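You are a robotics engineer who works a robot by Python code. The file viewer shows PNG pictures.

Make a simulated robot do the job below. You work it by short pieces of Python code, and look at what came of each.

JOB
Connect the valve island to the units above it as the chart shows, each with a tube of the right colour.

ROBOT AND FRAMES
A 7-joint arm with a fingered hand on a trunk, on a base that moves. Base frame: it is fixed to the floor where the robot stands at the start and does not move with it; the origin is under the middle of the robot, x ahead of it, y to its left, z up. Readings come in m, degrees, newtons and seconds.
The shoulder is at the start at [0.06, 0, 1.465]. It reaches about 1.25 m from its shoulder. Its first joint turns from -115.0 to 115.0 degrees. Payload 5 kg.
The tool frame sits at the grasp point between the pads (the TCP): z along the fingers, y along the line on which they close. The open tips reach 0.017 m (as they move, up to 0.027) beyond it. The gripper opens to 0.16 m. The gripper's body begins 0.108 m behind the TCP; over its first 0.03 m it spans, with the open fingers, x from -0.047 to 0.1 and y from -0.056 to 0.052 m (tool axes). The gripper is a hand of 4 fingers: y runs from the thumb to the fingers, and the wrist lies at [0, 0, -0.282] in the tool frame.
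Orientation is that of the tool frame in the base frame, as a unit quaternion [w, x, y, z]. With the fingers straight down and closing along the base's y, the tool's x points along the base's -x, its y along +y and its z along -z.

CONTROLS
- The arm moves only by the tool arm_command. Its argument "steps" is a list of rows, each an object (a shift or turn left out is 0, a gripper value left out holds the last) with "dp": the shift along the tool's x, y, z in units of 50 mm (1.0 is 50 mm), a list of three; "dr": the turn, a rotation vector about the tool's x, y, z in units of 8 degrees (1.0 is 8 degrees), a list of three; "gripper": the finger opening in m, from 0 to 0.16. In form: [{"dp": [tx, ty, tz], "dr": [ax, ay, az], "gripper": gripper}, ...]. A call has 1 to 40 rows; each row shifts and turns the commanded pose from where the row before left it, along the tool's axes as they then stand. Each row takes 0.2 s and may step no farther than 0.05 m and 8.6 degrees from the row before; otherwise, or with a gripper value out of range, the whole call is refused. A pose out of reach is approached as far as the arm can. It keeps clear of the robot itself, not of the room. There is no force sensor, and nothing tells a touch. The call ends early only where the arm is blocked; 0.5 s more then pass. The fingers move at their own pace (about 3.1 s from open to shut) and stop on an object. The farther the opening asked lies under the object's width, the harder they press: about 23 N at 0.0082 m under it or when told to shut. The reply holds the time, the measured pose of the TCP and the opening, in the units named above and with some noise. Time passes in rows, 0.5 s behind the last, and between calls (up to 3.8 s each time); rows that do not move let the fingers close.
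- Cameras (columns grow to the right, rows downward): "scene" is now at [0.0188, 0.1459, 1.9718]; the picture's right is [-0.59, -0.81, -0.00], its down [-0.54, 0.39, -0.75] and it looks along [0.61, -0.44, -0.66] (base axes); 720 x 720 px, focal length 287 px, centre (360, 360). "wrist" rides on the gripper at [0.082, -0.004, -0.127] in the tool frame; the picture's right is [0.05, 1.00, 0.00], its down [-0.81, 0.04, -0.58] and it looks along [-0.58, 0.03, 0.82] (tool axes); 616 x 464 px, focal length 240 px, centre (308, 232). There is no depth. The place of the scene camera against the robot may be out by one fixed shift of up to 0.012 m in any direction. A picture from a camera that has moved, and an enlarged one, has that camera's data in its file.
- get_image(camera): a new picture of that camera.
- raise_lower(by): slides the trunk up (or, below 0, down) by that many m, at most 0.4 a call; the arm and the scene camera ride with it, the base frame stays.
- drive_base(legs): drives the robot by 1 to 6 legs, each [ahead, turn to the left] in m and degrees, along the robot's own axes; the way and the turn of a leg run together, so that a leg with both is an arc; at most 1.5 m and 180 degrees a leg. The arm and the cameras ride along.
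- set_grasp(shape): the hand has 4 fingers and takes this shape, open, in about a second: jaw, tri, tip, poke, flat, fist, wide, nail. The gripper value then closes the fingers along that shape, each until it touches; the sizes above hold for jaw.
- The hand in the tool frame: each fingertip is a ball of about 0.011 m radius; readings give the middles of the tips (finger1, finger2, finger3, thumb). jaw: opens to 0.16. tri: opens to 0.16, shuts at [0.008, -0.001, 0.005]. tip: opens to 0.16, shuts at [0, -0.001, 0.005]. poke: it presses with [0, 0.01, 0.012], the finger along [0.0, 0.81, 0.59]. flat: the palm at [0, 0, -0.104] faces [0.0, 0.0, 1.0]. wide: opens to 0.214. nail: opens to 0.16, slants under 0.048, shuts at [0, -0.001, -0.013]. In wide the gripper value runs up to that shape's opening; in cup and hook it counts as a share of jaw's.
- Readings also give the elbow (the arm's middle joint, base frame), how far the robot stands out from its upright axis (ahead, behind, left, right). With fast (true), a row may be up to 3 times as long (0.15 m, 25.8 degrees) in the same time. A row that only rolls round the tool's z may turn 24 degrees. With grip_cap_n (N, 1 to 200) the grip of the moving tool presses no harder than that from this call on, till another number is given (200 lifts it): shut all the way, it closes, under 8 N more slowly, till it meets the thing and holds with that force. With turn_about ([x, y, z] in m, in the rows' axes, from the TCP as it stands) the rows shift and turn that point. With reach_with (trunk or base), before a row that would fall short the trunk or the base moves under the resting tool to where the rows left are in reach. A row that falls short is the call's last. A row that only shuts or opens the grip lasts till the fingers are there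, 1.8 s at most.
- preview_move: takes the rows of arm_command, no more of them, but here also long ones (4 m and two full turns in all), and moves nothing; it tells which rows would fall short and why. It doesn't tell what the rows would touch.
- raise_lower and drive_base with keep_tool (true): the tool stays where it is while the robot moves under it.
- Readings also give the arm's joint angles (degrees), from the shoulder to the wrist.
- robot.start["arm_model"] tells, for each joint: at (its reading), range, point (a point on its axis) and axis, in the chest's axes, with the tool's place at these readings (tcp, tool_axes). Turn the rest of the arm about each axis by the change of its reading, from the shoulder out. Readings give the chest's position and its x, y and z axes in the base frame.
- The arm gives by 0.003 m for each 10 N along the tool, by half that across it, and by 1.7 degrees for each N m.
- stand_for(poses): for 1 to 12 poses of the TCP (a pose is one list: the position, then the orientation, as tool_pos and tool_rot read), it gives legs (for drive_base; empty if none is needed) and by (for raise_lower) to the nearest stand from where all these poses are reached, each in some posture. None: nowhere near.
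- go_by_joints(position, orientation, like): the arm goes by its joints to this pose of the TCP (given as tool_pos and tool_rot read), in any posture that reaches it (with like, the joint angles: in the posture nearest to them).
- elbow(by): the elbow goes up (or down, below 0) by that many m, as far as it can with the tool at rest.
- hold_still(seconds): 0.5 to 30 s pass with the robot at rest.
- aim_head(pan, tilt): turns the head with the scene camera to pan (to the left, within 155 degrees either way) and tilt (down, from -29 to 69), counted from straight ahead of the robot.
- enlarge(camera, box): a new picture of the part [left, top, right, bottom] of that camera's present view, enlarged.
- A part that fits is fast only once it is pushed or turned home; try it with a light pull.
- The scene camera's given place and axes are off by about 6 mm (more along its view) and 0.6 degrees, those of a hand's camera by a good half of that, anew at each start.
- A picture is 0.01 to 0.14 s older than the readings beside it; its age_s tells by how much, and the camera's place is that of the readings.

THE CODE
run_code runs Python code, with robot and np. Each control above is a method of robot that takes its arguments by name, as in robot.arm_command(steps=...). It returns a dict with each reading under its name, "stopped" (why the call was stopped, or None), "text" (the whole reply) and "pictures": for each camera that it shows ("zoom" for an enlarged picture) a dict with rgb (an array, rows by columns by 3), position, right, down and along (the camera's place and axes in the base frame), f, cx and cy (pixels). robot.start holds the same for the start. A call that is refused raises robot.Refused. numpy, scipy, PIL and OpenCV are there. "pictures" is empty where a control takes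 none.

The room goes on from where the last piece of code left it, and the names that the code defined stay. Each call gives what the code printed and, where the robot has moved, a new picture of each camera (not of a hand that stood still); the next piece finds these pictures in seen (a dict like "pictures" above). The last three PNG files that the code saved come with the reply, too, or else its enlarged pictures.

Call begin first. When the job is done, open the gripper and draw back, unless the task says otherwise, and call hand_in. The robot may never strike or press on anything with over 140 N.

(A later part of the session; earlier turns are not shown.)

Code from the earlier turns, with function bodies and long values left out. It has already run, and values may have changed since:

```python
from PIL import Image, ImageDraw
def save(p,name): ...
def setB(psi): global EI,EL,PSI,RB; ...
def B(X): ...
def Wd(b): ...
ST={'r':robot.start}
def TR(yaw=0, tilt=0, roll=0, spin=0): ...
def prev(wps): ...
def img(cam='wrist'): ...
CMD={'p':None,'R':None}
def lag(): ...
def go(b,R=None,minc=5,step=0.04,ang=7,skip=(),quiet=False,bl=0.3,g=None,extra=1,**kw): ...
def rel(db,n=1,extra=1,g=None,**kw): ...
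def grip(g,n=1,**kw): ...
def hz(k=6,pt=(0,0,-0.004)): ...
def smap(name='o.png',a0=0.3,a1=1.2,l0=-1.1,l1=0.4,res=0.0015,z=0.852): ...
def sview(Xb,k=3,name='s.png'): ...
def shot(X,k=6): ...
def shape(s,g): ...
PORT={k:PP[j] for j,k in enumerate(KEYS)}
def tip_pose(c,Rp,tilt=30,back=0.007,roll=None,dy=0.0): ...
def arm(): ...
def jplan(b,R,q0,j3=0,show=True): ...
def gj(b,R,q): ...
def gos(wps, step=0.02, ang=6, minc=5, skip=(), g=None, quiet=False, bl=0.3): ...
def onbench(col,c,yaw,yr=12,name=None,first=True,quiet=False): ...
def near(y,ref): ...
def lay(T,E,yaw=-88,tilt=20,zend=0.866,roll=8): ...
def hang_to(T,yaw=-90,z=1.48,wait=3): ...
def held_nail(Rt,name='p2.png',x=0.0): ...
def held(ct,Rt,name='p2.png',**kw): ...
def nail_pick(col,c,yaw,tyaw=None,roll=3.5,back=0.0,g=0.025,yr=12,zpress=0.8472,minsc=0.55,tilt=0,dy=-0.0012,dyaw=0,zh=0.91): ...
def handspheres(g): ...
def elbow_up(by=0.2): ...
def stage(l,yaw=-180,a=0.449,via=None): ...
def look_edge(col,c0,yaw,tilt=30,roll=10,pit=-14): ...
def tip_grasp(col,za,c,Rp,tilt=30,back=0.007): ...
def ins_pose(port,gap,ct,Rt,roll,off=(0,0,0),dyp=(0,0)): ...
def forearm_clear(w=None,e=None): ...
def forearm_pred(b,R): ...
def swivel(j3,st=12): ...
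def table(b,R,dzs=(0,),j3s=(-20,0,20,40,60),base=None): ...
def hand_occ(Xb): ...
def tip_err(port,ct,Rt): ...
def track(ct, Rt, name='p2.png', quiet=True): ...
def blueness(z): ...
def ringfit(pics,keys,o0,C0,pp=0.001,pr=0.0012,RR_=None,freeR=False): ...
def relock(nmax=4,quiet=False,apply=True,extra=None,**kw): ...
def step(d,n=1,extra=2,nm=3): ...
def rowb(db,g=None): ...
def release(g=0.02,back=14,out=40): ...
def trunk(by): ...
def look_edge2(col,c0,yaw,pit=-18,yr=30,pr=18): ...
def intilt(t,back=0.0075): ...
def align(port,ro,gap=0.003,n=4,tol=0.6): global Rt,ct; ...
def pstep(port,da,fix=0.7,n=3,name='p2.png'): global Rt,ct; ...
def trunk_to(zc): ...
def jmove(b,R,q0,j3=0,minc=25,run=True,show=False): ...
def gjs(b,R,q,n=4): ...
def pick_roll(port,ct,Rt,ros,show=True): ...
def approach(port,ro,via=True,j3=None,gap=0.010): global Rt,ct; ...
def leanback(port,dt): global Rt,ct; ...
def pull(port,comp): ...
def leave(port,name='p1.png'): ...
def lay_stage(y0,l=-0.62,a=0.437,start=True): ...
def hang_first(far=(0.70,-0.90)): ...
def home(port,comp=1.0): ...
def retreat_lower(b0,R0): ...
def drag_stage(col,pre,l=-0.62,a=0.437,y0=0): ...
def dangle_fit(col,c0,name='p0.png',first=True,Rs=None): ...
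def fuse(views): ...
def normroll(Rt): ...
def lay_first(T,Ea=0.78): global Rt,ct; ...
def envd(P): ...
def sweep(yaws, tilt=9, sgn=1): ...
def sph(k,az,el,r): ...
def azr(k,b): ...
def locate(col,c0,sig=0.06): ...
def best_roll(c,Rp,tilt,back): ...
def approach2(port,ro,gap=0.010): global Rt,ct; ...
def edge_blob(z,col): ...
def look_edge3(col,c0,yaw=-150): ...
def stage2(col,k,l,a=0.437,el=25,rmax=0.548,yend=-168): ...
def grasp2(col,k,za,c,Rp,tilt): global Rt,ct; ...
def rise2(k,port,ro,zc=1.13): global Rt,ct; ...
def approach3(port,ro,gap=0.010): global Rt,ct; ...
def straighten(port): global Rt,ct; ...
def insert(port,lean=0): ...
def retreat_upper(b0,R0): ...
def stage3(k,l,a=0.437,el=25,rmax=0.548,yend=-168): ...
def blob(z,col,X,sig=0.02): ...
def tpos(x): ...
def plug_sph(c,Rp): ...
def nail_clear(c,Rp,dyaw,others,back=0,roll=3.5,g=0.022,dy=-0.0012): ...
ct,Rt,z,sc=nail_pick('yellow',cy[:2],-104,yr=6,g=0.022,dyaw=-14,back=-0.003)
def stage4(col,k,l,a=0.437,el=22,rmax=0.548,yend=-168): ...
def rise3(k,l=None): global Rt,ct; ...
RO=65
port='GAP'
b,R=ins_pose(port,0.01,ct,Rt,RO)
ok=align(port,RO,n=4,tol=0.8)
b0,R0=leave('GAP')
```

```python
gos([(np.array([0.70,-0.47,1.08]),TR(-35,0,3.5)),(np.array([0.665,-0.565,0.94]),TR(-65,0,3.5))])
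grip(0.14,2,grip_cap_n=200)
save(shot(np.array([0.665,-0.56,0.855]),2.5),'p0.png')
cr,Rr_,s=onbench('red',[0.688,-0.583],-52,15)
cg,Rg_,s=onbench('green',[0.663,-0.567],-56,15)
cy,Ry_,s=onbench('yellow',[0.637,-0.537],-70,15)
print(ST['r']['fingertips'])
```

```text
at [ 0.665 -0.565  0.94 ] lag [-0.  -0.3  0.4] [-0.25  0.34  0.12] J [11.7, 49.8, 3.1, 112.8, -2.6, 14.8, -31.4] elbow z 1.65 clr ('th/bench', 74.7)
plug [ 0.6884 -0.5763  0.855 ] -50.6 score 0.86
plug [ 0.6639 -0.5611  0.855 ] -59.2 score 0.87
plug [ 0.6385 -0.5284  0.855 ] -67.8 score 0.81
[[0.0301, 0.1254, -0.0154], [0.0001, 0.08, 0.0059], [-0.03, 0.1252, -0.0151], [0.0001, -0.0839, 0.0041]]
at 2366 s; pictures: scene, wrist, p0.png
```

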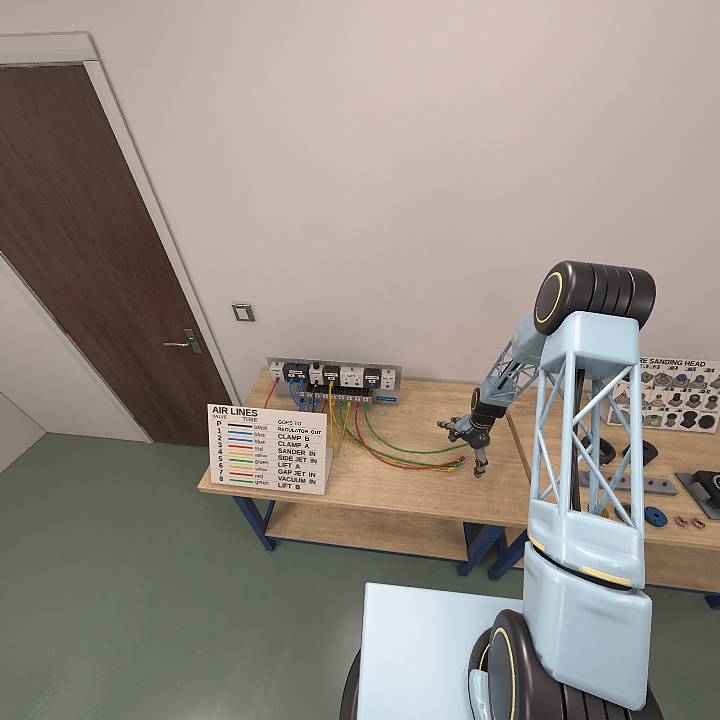

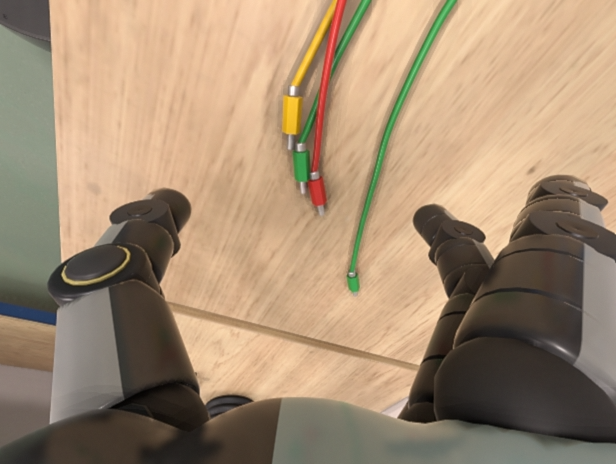

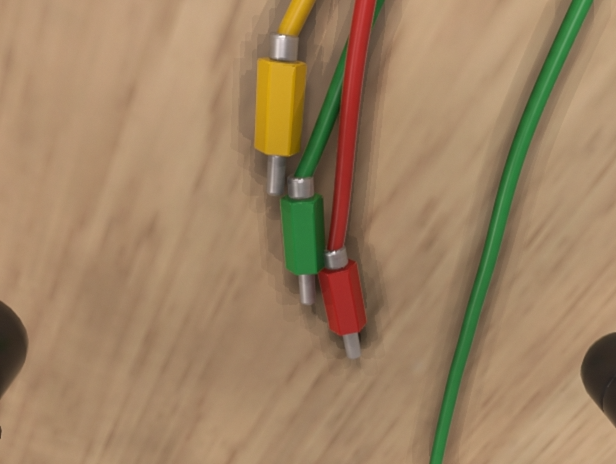

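```python
TH=np.array(ST['r']['fingertips'][3])
def poke(pts,yaw,roll=3,zt=0.8595,view=None,name='p0.png',step=0.006):
    R=TR(yaw,0,roll);tp=lambda x,z:np.array([x[0],x[1],z])-RB.T@R@TH
    go(tp(pts[0],0.885),R,skip=('bench',),quiet=True,step=0.025);ims=[]
    for x in pts:
        go(tp(x,zt),R,skip=('bench',),step=step,bl=0,quiet=True);print(np.round(x[:2],3),lag()[0])
        ims.append(np.asarray(Image.fromarray(shot(np.array([x[0],x[1]+0.015,0.855]),2)['rgb']).resize((410,309))))
    while len(ims)%3: ims.append(0*ims[0])
    Image.fromarray(np.vstack([np.hstack(ims[i:i+3]) for i in range(0,len(ims),3)])).save(name)
    d=np.array(pts[-2][:2])-np.array(pts[-1][:2]);d*=0.004/np.linalg.norm(d)
    rel([d[0],d[1],0.002],n=1,extra=0);rel([0,0,0.06],n=3)
u=Rr_[:,0];n=Rr_[:,1];print(u,n)
poke([cr+a*u+b*n for a,b in ((0.017,-0.026),(0.016,-0.010),(0.011,0.004),(0.004,0.022),(0.0,0.045))],-70)
```

```text
[ 0.635  -0.7726  0.    ] [0.7726 0.635  0.    ]
[ 0.679 -0.606] [0.4 0.  1.2]
[ 0.691 -0.595] [ 0.4 -0.5  2. ]
[ 0.698 -0.582] [ 0.4 -1.3  2.2]
[ 0.708 -0.565] [ 2.1 -0.6  1.7]
[ 0.723 -0.548] [ 1.4 -0.3  0.8]
at 2375 s; pictures: scene, wrist, p0.png
```

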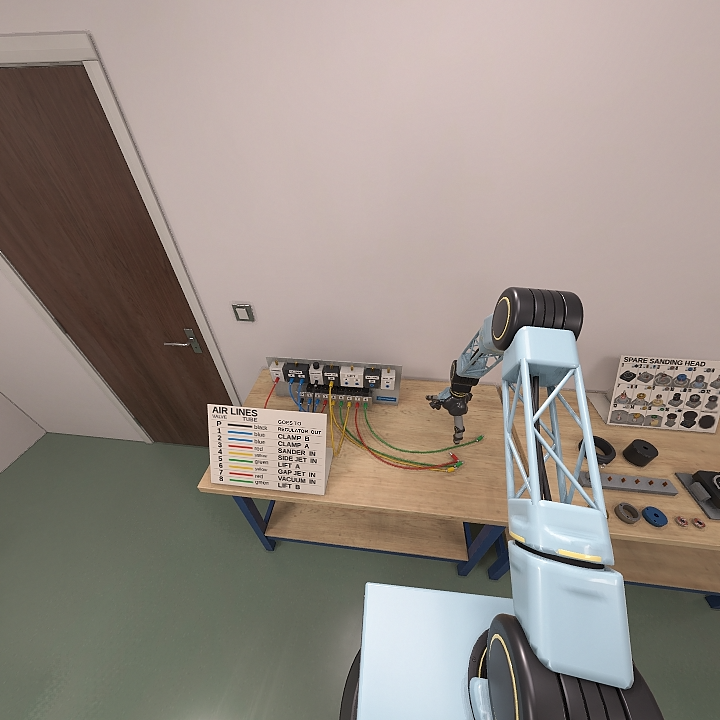

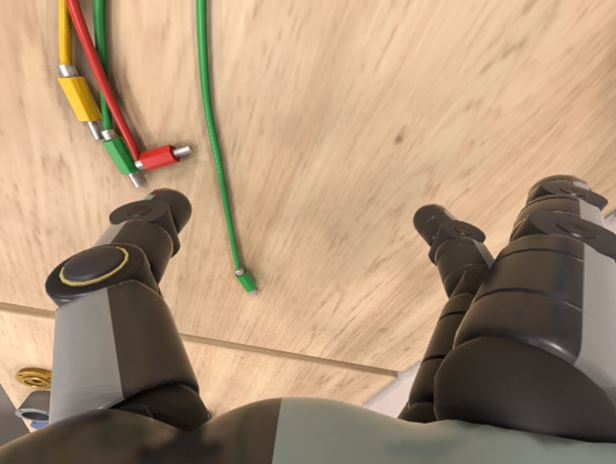

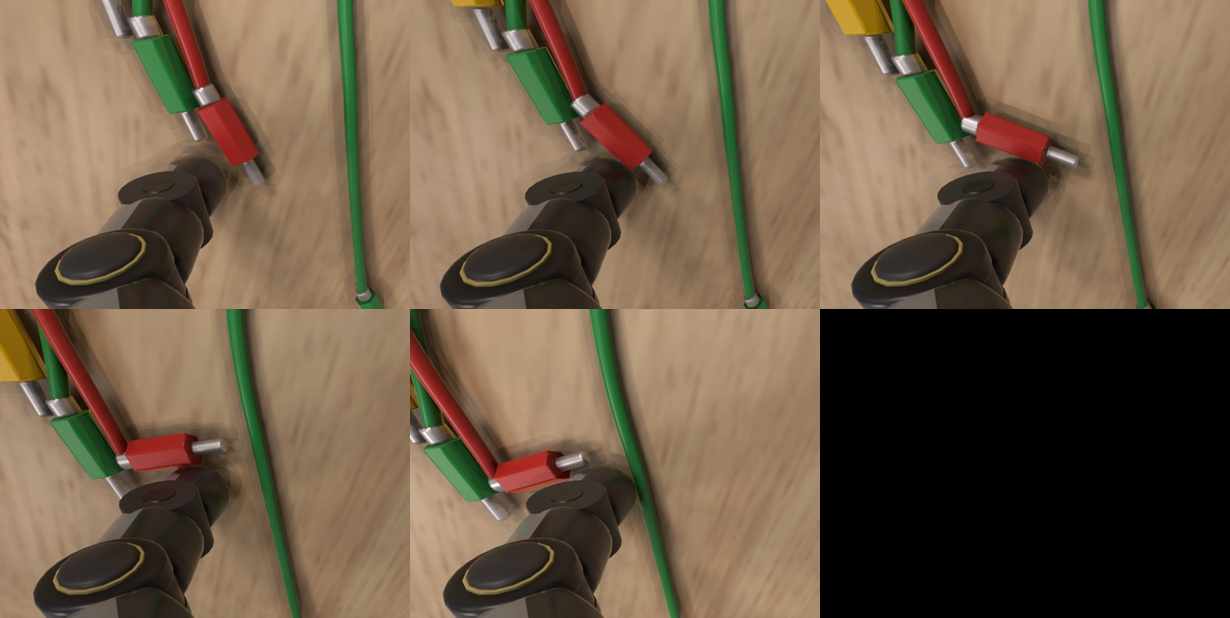

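```python
go([0.76,-0.47,0.96],TR(-100,0,3),quiet=True)
poke([[0.672,-0.41],[0.72,-0.41],[0.79,-0.41]],-105,zt=0.8585,step=0.008)
go([0.74,-0.56,1.0],TR(-45,0,3),quiet=True)
smap('o.png',0.42,1.1,-1.1,0.1,0.0013)
```

```text
[ 0.672 -0.41 ] [ 0.7 -0.7  2.1]
[ 0.72 -0.41] [-0.9  0.2  2.2]
[ 0.79 -0.41] [-1.6 -0.3  2.1]
at 2389 s; pictures: scene, wrist, p0.png, o.png
```

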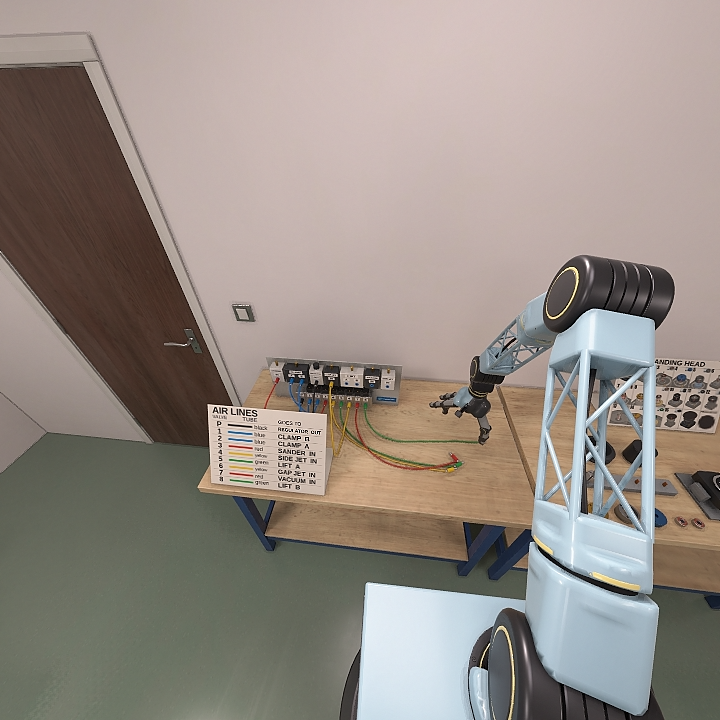

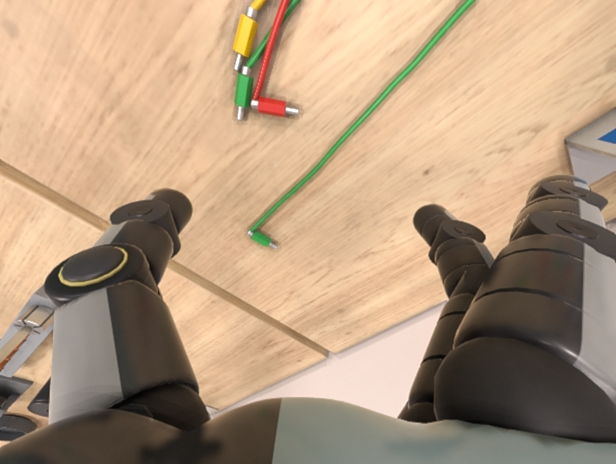

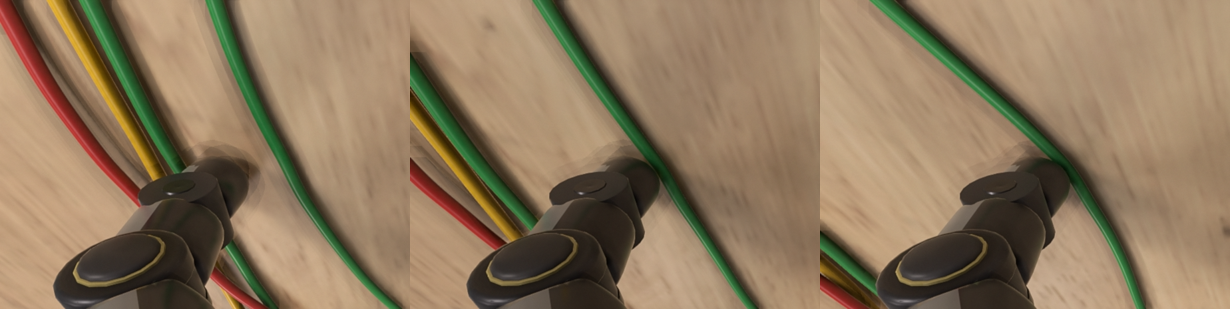

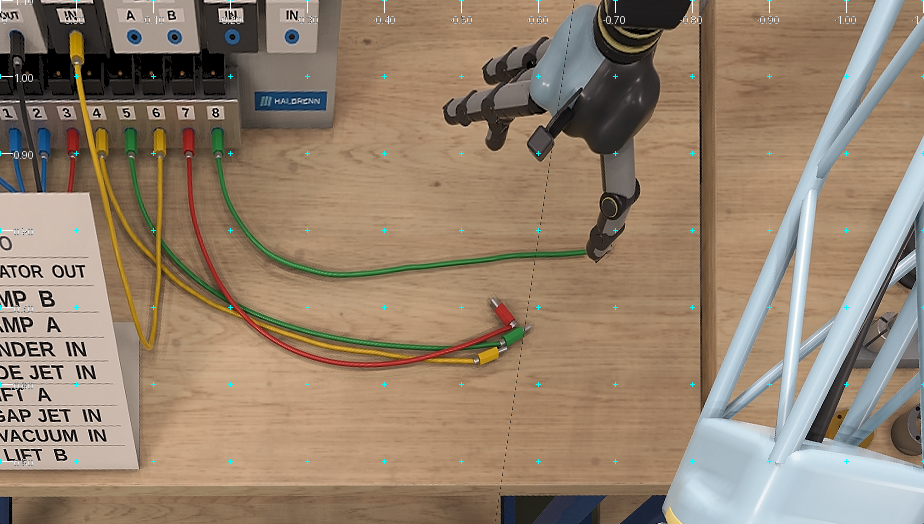

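```python
gos([(np.array([0.71,-0.555,0.97]),TR(0,0,3.5)),(np.array([0.693,-0.555,0.93]),TR(35,0,3.5))])
shape('nail',0.022)
cr,Rr_,s=onbench('red',[0.693,-0.555],35,15,name='p0.png')
cg,Rg_,s=onbench('green',cg,-57,12)
for dyw in (-25,-15,0,15,25): print(dyw,nail_clear(cr,Rr_,dyw,[(cg,Rg_),(cy,Ry_)],back=-0.002))
save(hz(2),'p1.png')
```

```text
at [ 0.693 -0.555  0.93 ] lag [0.2 1.6 1.9] [-0.31  0.09  0.43] J [25.7, 56.4, 22.7, 104.3, -36.1, 29.0, -103.5] elbow z 1.60 clr ('th/bench', 61.1)
plug [ 0.6902 -0.5527  0.855 ] 38.3 score 0.84
plug [ 0.6623 -0.5626  0.855 ] -59.2 score 0.84
-25 [('th', np.float64(9.6)), ('f2', np.float64(27.4))]
-15 [('th', np.float64(13.4)), ('f2', np.float64(22.3))]
0 [('f2', np.float64(11.7)), ('f2', np.float64(11.1))]
15 [('f2', np.float64(6.0)), ('f2', np.float64(1.9))]
25 [('f2', np.float64(2.3)), ('f2', np.float64(-2.4))]
at 2397 s; pictures: scene, wrist, p0.png, p1.png
```

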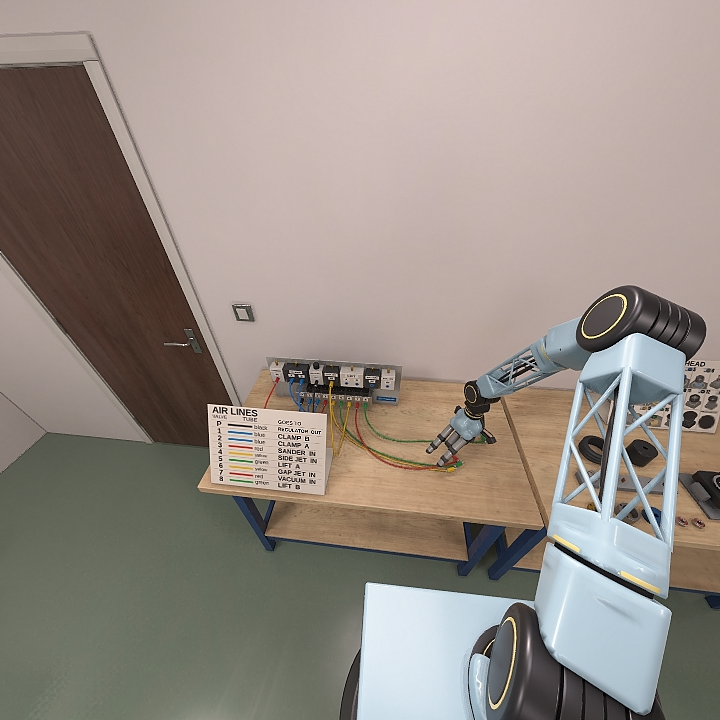

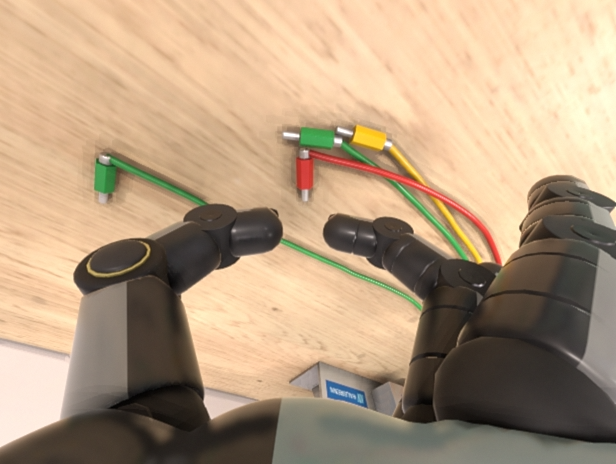

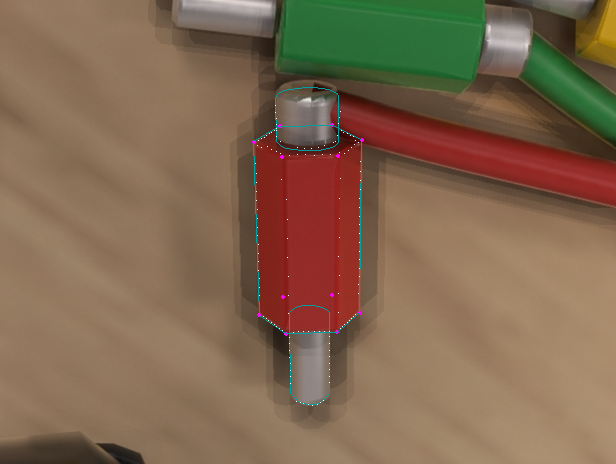

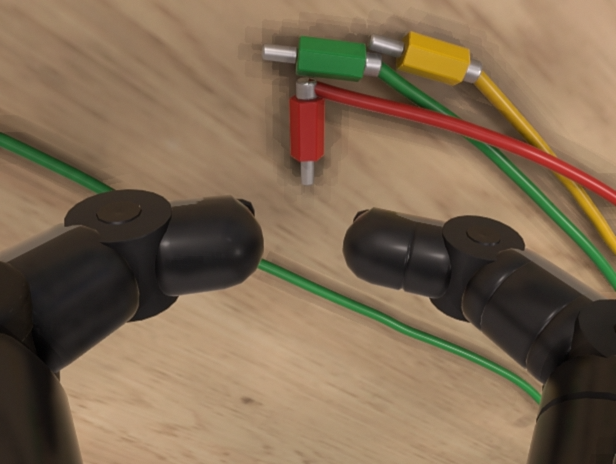

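```python
ct,Rt,z,sc=nail_pick('red',cr[:2],38,yr=6,g=0.022,dyaw=-20,back=-0.002)
```

```text
plug [ 0.6903 -0.5522  0.855 ] 38.0 score 0.83
plug [ 0.6915 -0.5541  0.855 ] 38.4 score 0.78
down lag [ 0.5 -0.   0.5] opening 0.0098 0.0045
held rel [ 0.6  0.3 -3.6] pinch in plug [ 1.8  2.3 -7.3] world [ 0.6919 -0.5548  0.8811] [19.   0.3 -0.1] score 0.69
at 2405 s; pictures: scene, wrist, p0.png, p1.png, p2.png
```

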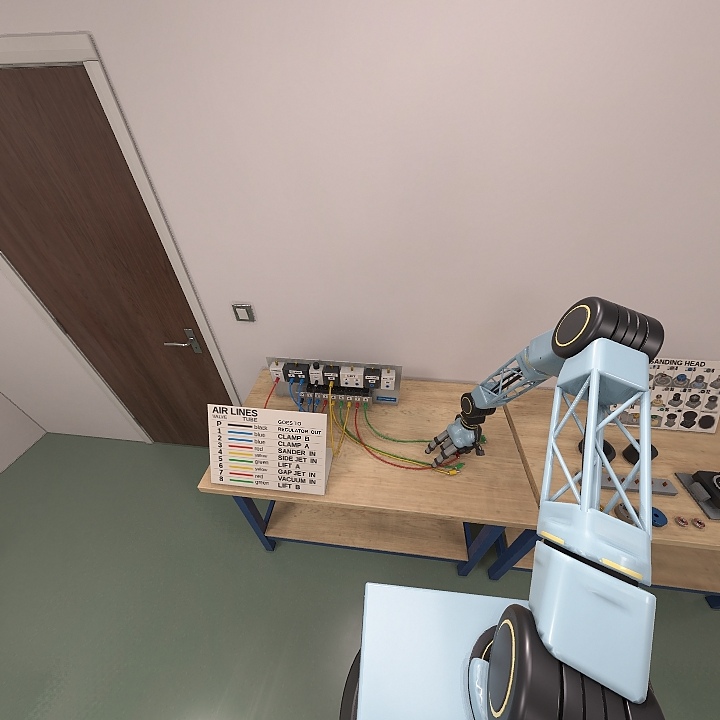

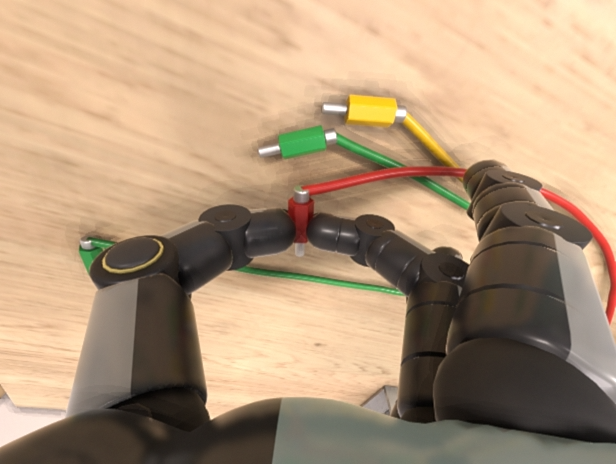

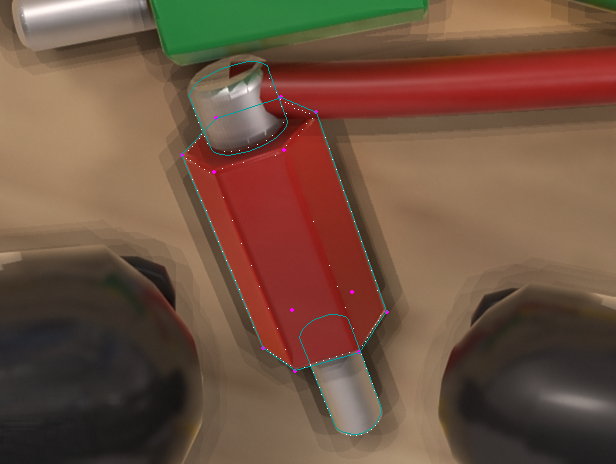

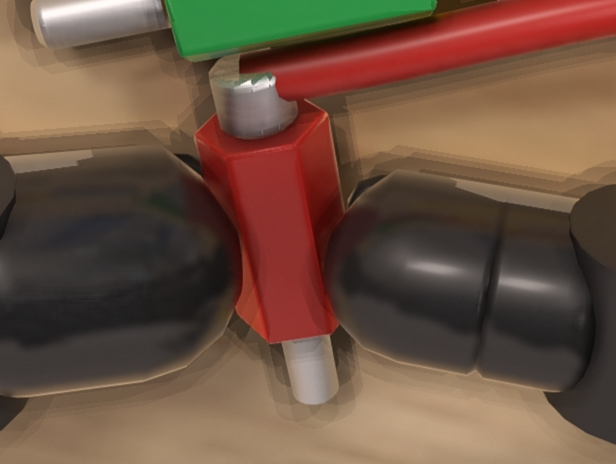

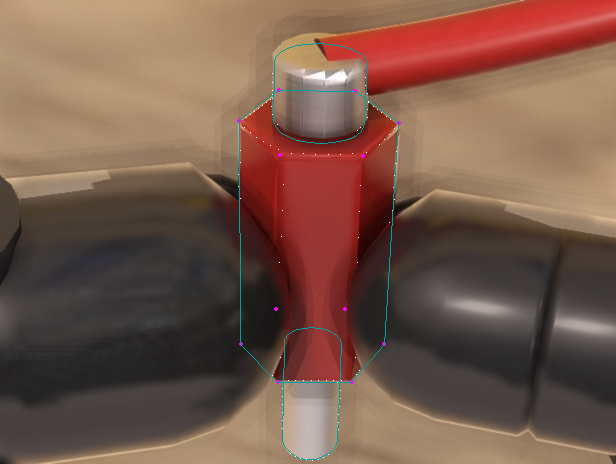

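```python
rel([0,0,0.012],n=1)
sweep([-40,-62,-82])
print(azr('7',B(CMD['p'])))
gos([(sph('7',70,10,0.50),TR(-90,14,3)),(sph('7',73,20,0.545),TR(-97,22,0)),(sph('7',74,8,0.55),TR(-95,10,3))],step=0.012,ang=4)
z=sview([0.72,-0.45,0.87],3.5,'s0.png')
```

```text
(np.float64(66.72882853014202), np.float64(0.4652285543221272))
at [ 0.7114 -0.6724  0.97  ] lag [ 0.5  1.8 -0.2] [-0.01 -0.02 -0.06] J [-4.2, 53.1, -22.4, 104.4, 21.0, 22.5, -22.1] elbow z 1.63 clr ('f1/bench', 43.9)
at 2422 s; pictures: scene, wrist, p1.png, s0.png
```

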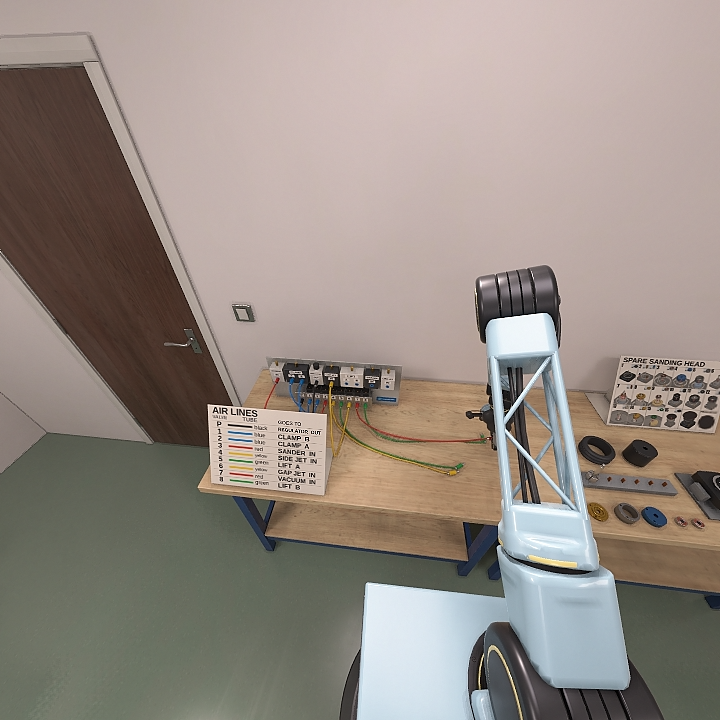

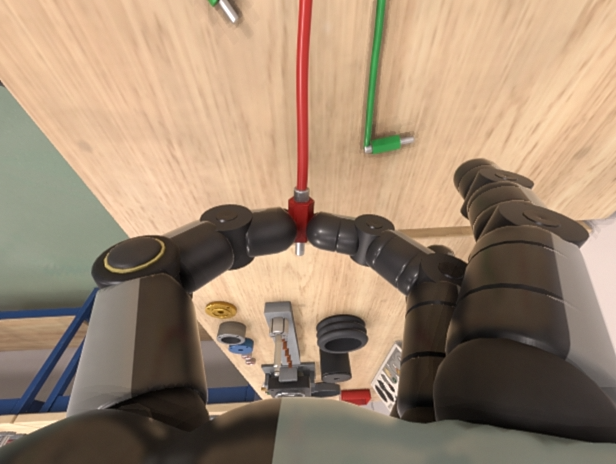

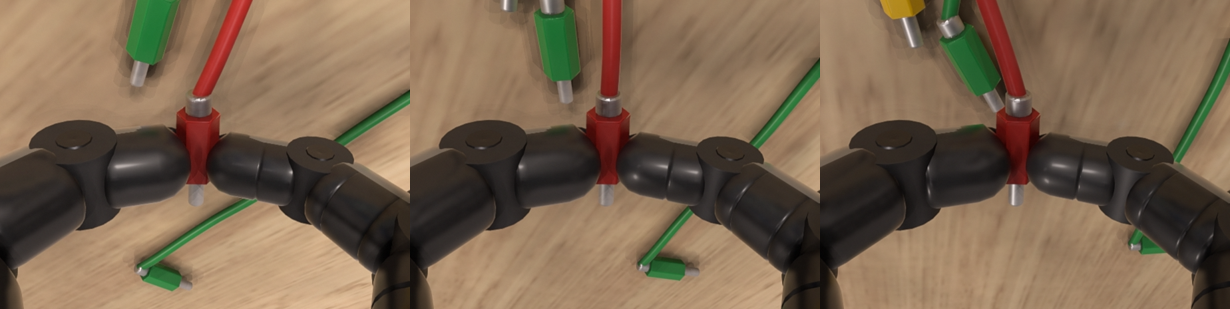

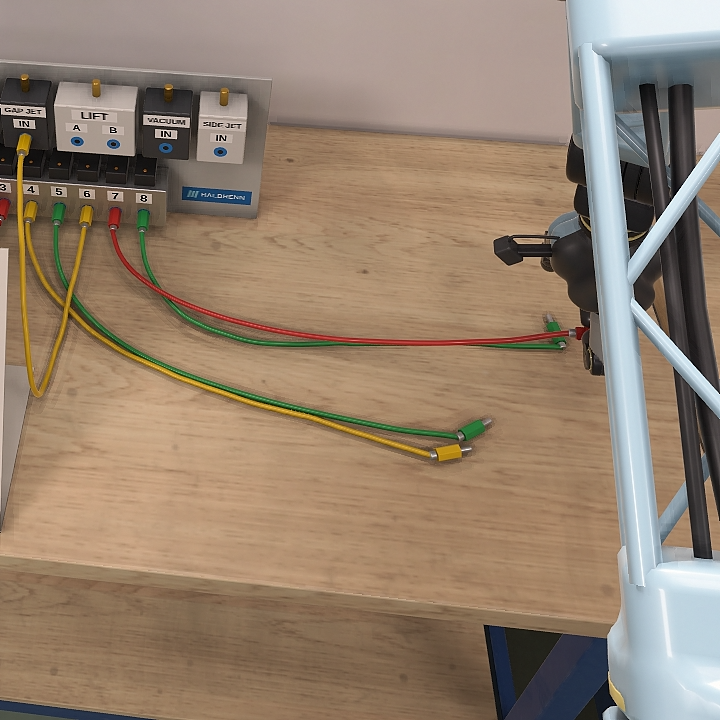

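```python
gos([(sph('7',68,8,0.535),TR(-100,10,3)),(sph('7',70,3,0.522),TR(-98,5,4)),(np.array([0.705,-0.650,0.885]),TR(-98,0,4))],step=0.012,ang=4)
z=sview([0.72,-0.45,0.87],3.5,'s0.png')
```

```text
at [ 0.705 -0.65   0.885] lag [1.8 0.7 0.8] [ 0.01  0.18 -0.22] J [8.2, 58.5, -9.2, 102.8, 28.2, 17.2, -30.3] elbow z 1.59 clr ('f1/bench', 27.8)
at 2425 s; pictures: scene, wrist, s0.png
```

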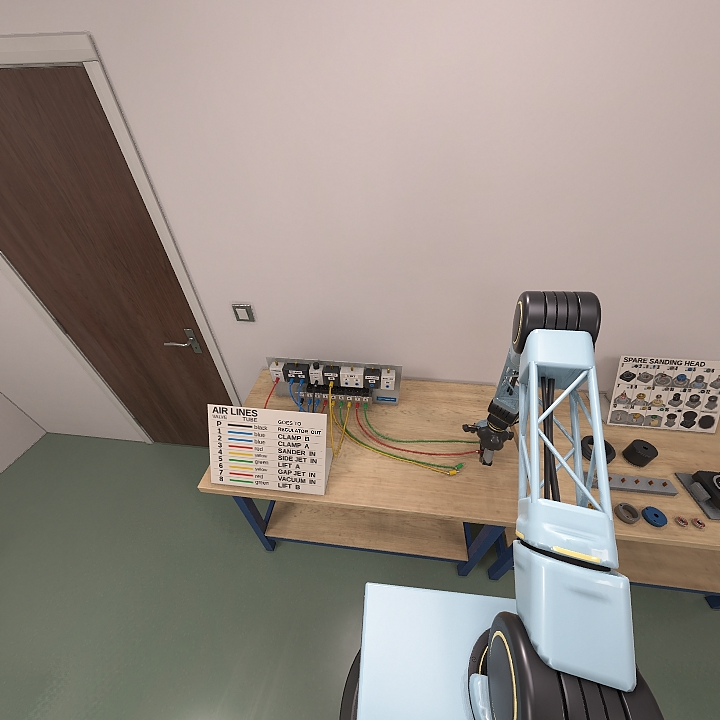

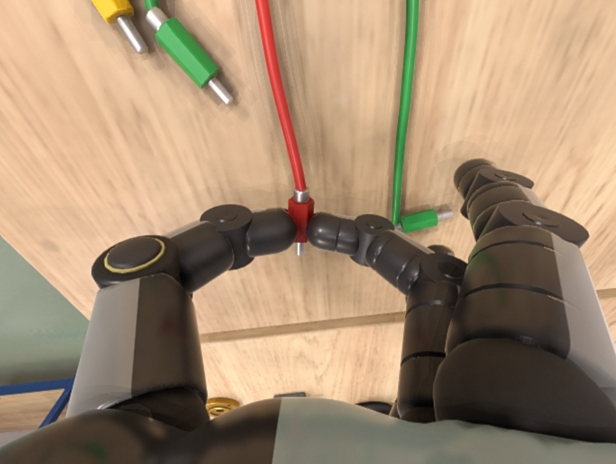

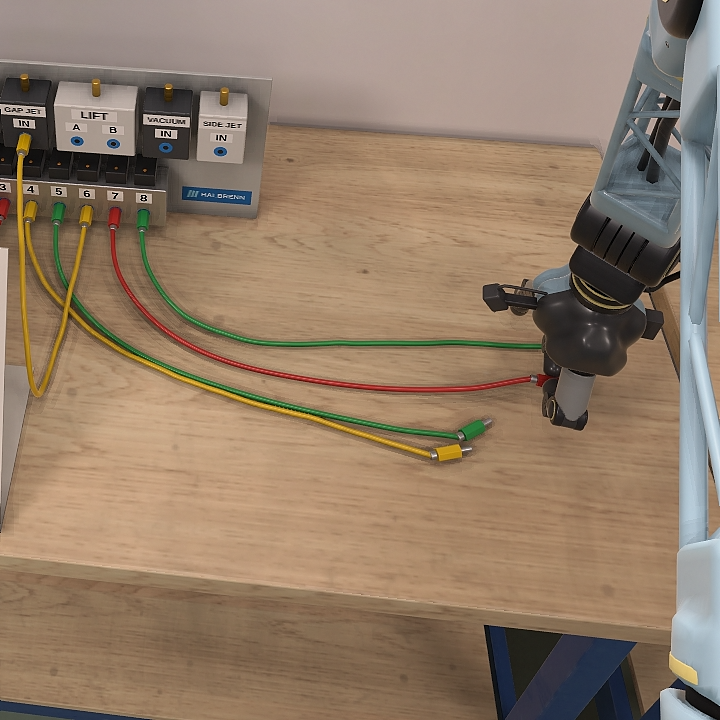

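```python
go([0.703,-0.652,0.8505],TR(-95,0,6.5),skip=('bench',),step=0.008,bl=0)
grip(0.022,2,grip_cap_n=200);rel([0,0,0.06],n=4)
go([0.665,-0.565,0.92],TR(-62,0,3.5),quiet=True)
cg,Rg_,s=onbench('green',[0.662,-0.563],-58,12,name='p0.png')
cy,Ry_,s=onbench('yellow',[0.632,-0.53],-78,15)
cr,Rr_,s=onbench('red',[0.703,-0.652],-92,15)
for dyw in (-25,-15,0,15,25): print(dyw,nail_clear(cg,Rg_,dyw,[(cy,Ry_),(cr,Rr_)],back=-0.002))
save(hz(2),'p1.png')
```

```text
at [ 0.703  -0.652   0.8505] lag [0.6 0.4 2.5] [ 0.   -0.34 -0.1 ] J [12.7, 61.1, -4.0, 103.4, 27.2, 9.8, -34.8] clr ('palm/bar', 278.8)
plug [ 0.6566 -0.5657  0.855 ] -57.1 score 0.85
plug [ 0.6272 -0.5362  0.855 ] -73.1 score 0.82
plug [ 0.7012 -0.6504  0.855 ] -91.3 score 0.85
-25 [('th', np.float64(-3.8)), ('f2', np.float64(57.0))]
-15 [('th', np.float64(-0.3)), ('f2', np.float64(61.4))]
0 [('th', np.float64(5.1)), ('th', np.float64(65.3))]
15 [('th', np.float64(10.2)), ('th', np.float64(59.6))]
25 [('th', np.float64(13.4)), ('th', np.float64(54.6))]
at 2432 s; pictures: scene, wrist, p0.png, p1.png
```

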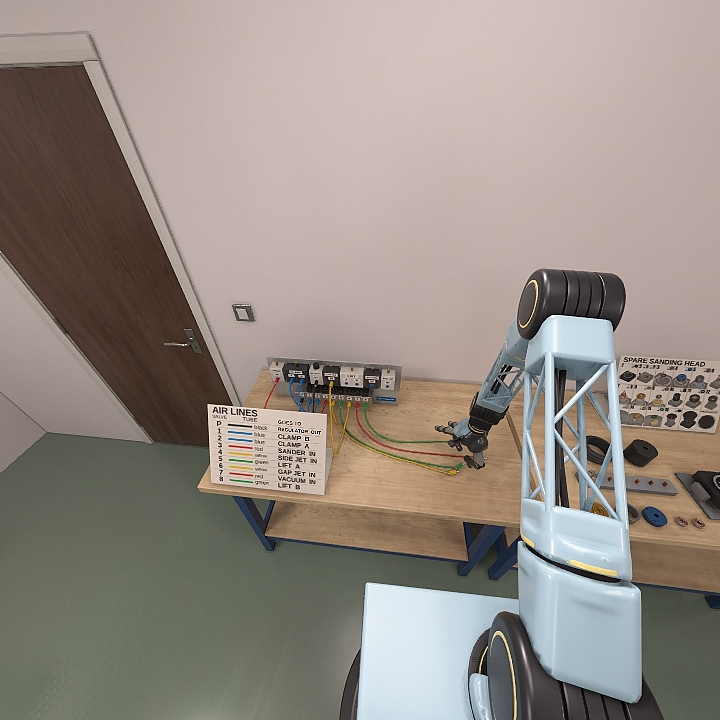

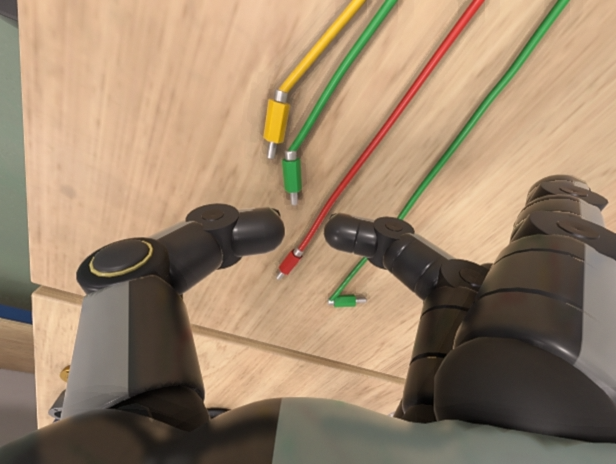

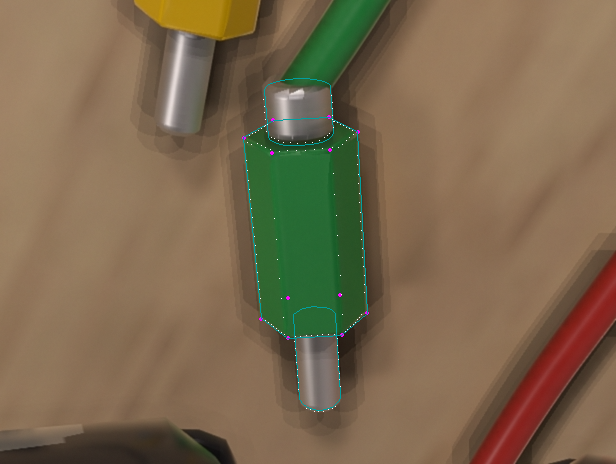

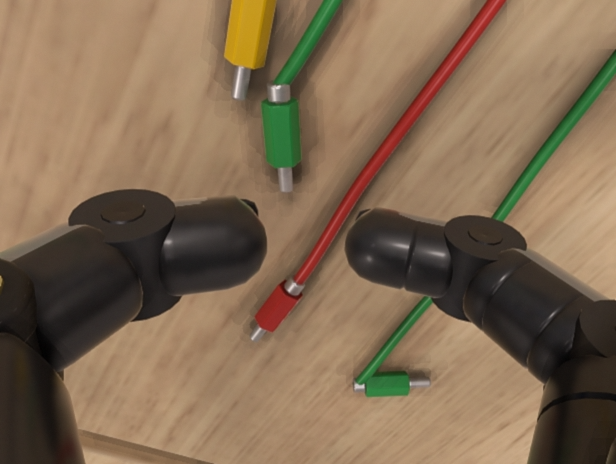

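```python
ct,Rt,z,sc=nail_pick('green',cg[:2],-57,yr=6,g=0.022,dyaw=6,back=-0.002)
rel([0,0,0.008],n=1)
sweep([-80,-98,-116])
```

```text
plug [ 0.6562 -0.5653  0.855 ] -57.3 score 0.87
plug [ 0.6567 -0.5652  0.855 ] -56.7 score 0.80
down lag [-1.5  0.7  0.6] opening 0.0095 0.004
held rel [-0.1  1.5 -4.2] pinch in plug [ 2.7  2.3 -7. ] world [ 0.6549 -0.5655  0.8808] [-50.9   1.5  -0.7] score 0.73
at 2446 s; pictures: scene, wrist, p0.png, p2.png, p1.png
```

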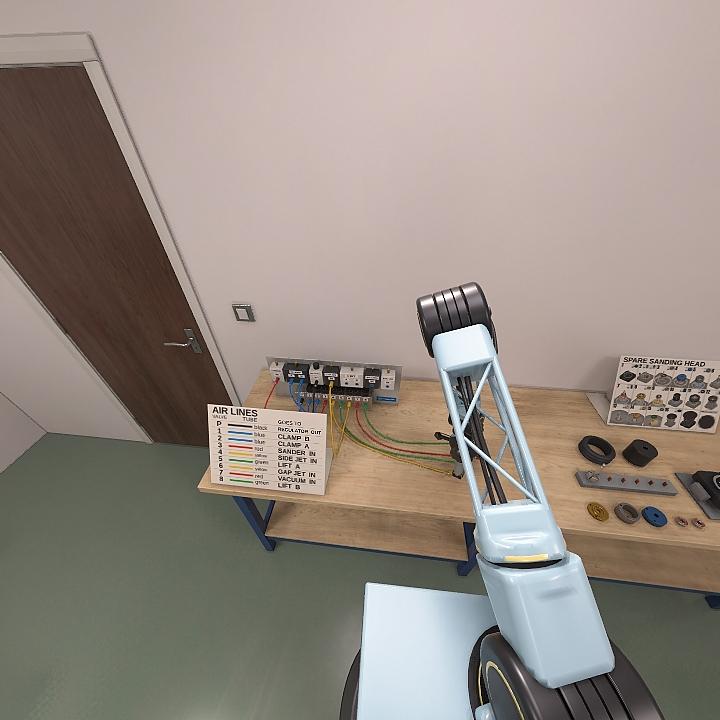

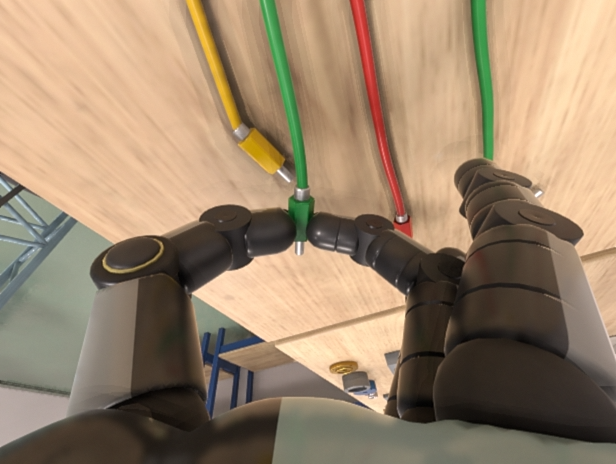

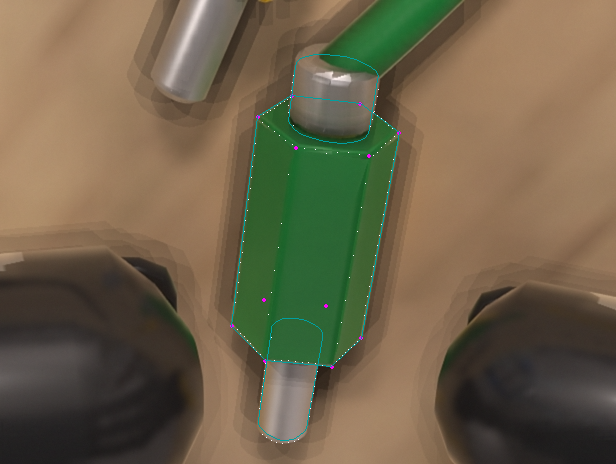

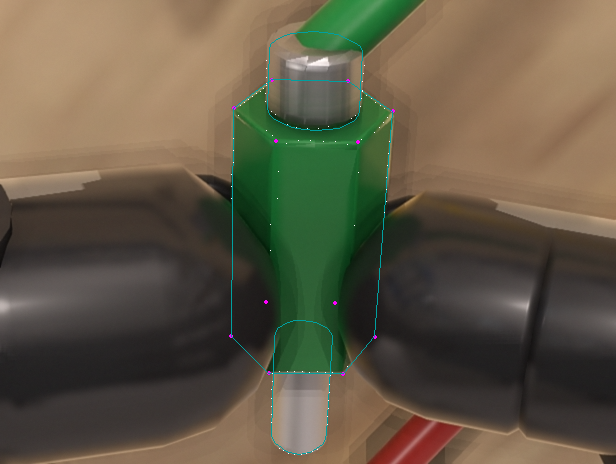

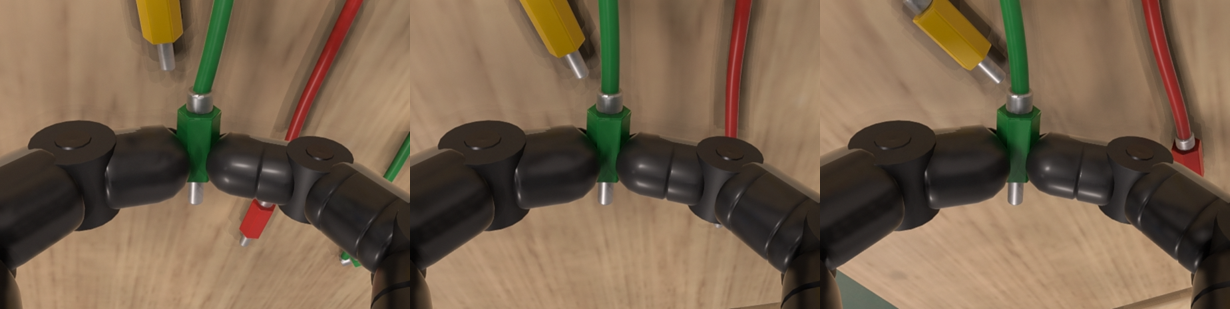

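```python
za,c,Rp,s=stage2('green','5',PORT['5'][1]-0.345,el=18)
```

```text
az 65.6383843874842 39.09942056850918 r 0.5402059451644389 0.5481841332774827
at [ 0.437  -0.4216  0.858 ] lag [ 0.5 -0.1 -0.5] [ 0.02  0.15 -0.21] J [-52.2, 66.6, -32.7, 136.1, 123.1, 23.0, -10.6] elbow z 1.52 clr ('f1/bench', 14.2)
rough [ 0.4432 -0.4517  0.846 ]
triangulated [ 0.4389 -0.4545  0.8348]
  view [ 0.4404 -0.4522  0.8336] [-131.   -21.3   18.6] score 0.84
pose [ 0.4404 -0.4522  0.8336] [-131.   -21.3   18.6]
at 2466 s; pictures: scene, wrist, p1.png, p0.png
```

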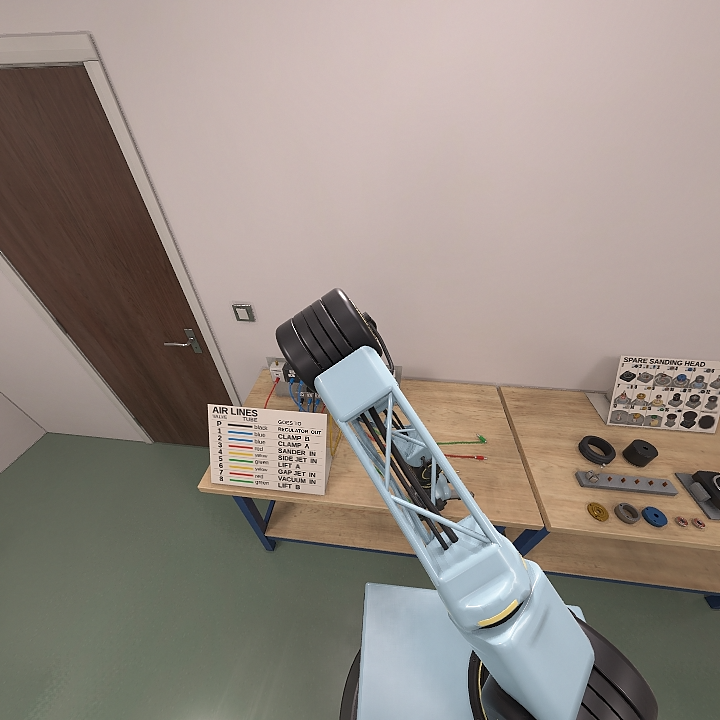

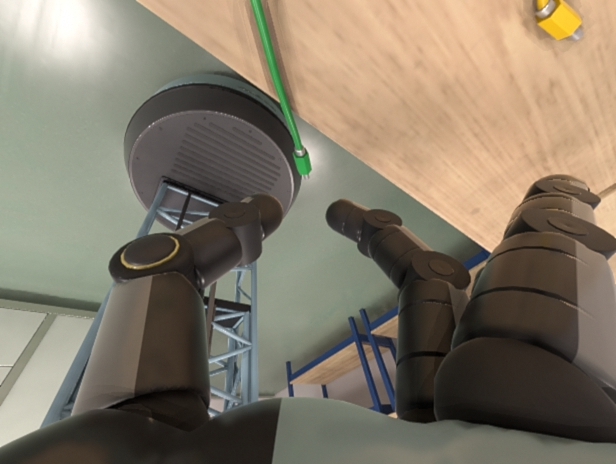

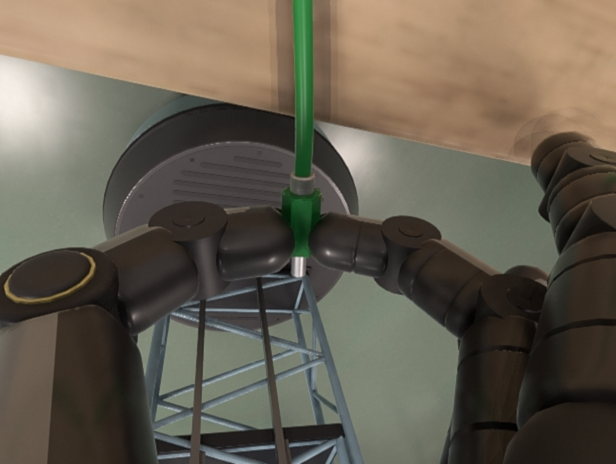

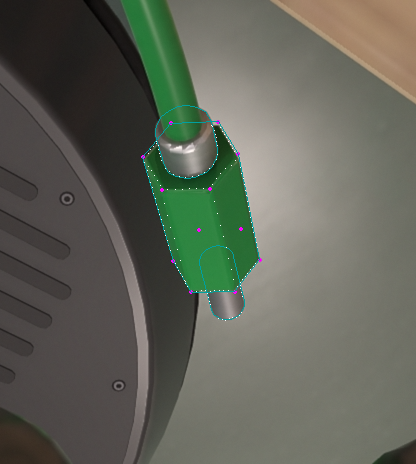

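```python
ro=best_roll(c,Rp,30,0.007);b,R=tip_pose(c,Rp,30,0.007,ro);zt=B(R[:,2])
print(ST['r']['joint angles'],forearm_clear(),ro,forearm_pred(b-0.065*zt,R),forearm_pred(b,R),prev([(Wd(b-0.07*zt),R),(Wd(b),R)])[:200])
```

```text
[-48.2, 53.5, -33.9, 137.8, 85.7, 16.0, -3.2] ('chart', 304.3) 48 (('chart', 247.0), array([-73.,  71., -27., 134., 105., -11.,  19.])) (('bench', 197.7), array([-60.,  74., -20., 131.,  78., -20.,  41.])) every row is in reach
fingertips at the last pose, as now bent (base frame): [[0.348, -0.622, 0.937], [0.308, -0.57, 0.852], [0.289, -0.633, 0.937], [0.301, -0.534, 0.82]]
at 2466 s; pictures: scene, wrist
```

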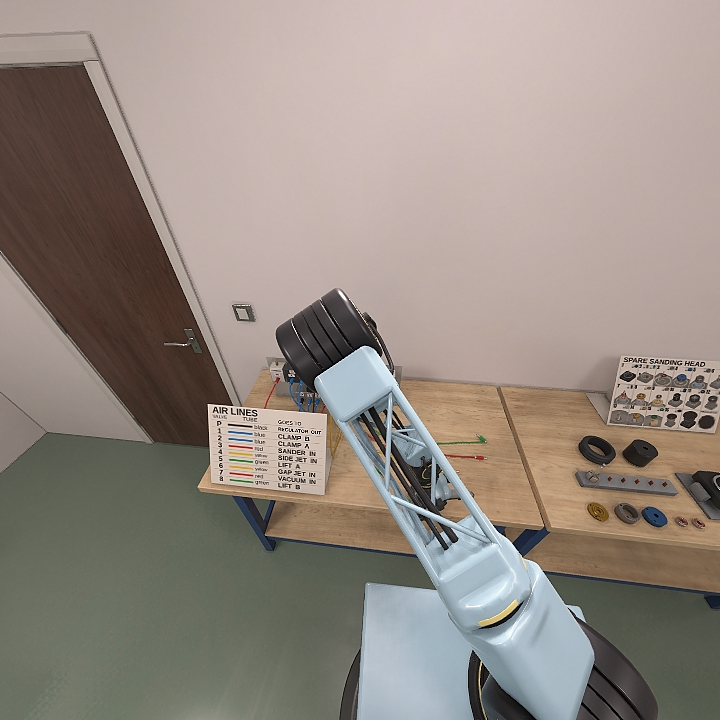

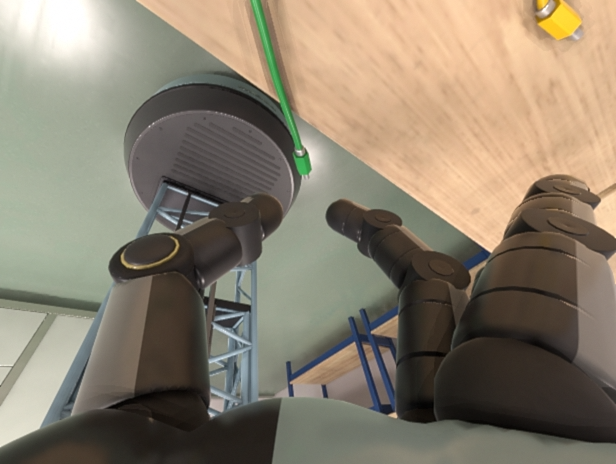

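```python
grasp2('green','5',za,c,Rp,30)
print(pick_roll('LA',ct,Rt,range(36,72,4)))
```

```text
roll 48 [('f2/bench', 12.8), ('th/bench', 28.0)] ('bench', 197.7) every row is in reach
fingertips at the last pose, as now be
at [ 0.4222 -0.4049  0.8875] lag [-0.4  0.2  0.1] [ 0.05  0.29 -0.26] J [-78.5, 73.3, -32.0, 133.9, 128.0, -5.4, -2.5] clr ('th/bench', 51.7)
('chart', 247.6)
plug [ 0.4411 -0.4535  0.8319] [-131.1  -20.7   17. ] score 0.82 roll 48
before closing [-6.9  0.4 -1.2] score 0.79
opening 0.0112 0.0107
held rel [ -2.  -28.9  24.8] pinch in plug [-6.7 -1.3  0.2] world [ 0.4406 -0.4535  0.8689] [-133.2  -21.2   73. ] score 0.73
radius 0.5584411176668843
at [ 0.5124 -0.3955  1.0845] lag [ 1.5 -0.   1.5] [ 0.19 -0.22 -0.22] J [-67.0, 53.1, -65.7, 129.3, 58.0, 49.6, -1.7] elbow z 1.65 clr ('th/bench', 30.7)
('chart', 332.7)
36 [('f3/nip', -1.7), ('f3/units', -1.6)] [('f3/units', 12.6)]
40 [('f3/nip', -1.7), ('f3/units', 3.1)] [('f3/units', 14.8)]
44 [('f3/nip', -1.7), ('f3/units', 7.4)] [('f3/units', 17.4)]
48 [('f3/nip', -1.2), ('f3/units', 11.4)] [('f3/units', 20.1)]
52 [('f3/nip', 1.9), ('f3/units', 14.9)] [('f3/units', 22.7)]
56 [('f3/nip', 7.0), ('f3/units', 18.1)] [('f3/units', 25.2)]
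60 [('f3/nip', 13.0), ('f3/units', 20.8)] [('f3/units', 27.4)]
64 [('f3/nip', 19.3), ('f3/units', 23.1)] [('f3/units', 29.4)]
68 [('f3/nip', 17.6), ('f3/units', 25.0)] [('f3/units', 30.9)]
(64, 19.3)
at 2478 s; pictures: scene, wrist, p0.png, p1.png, p2.png
```

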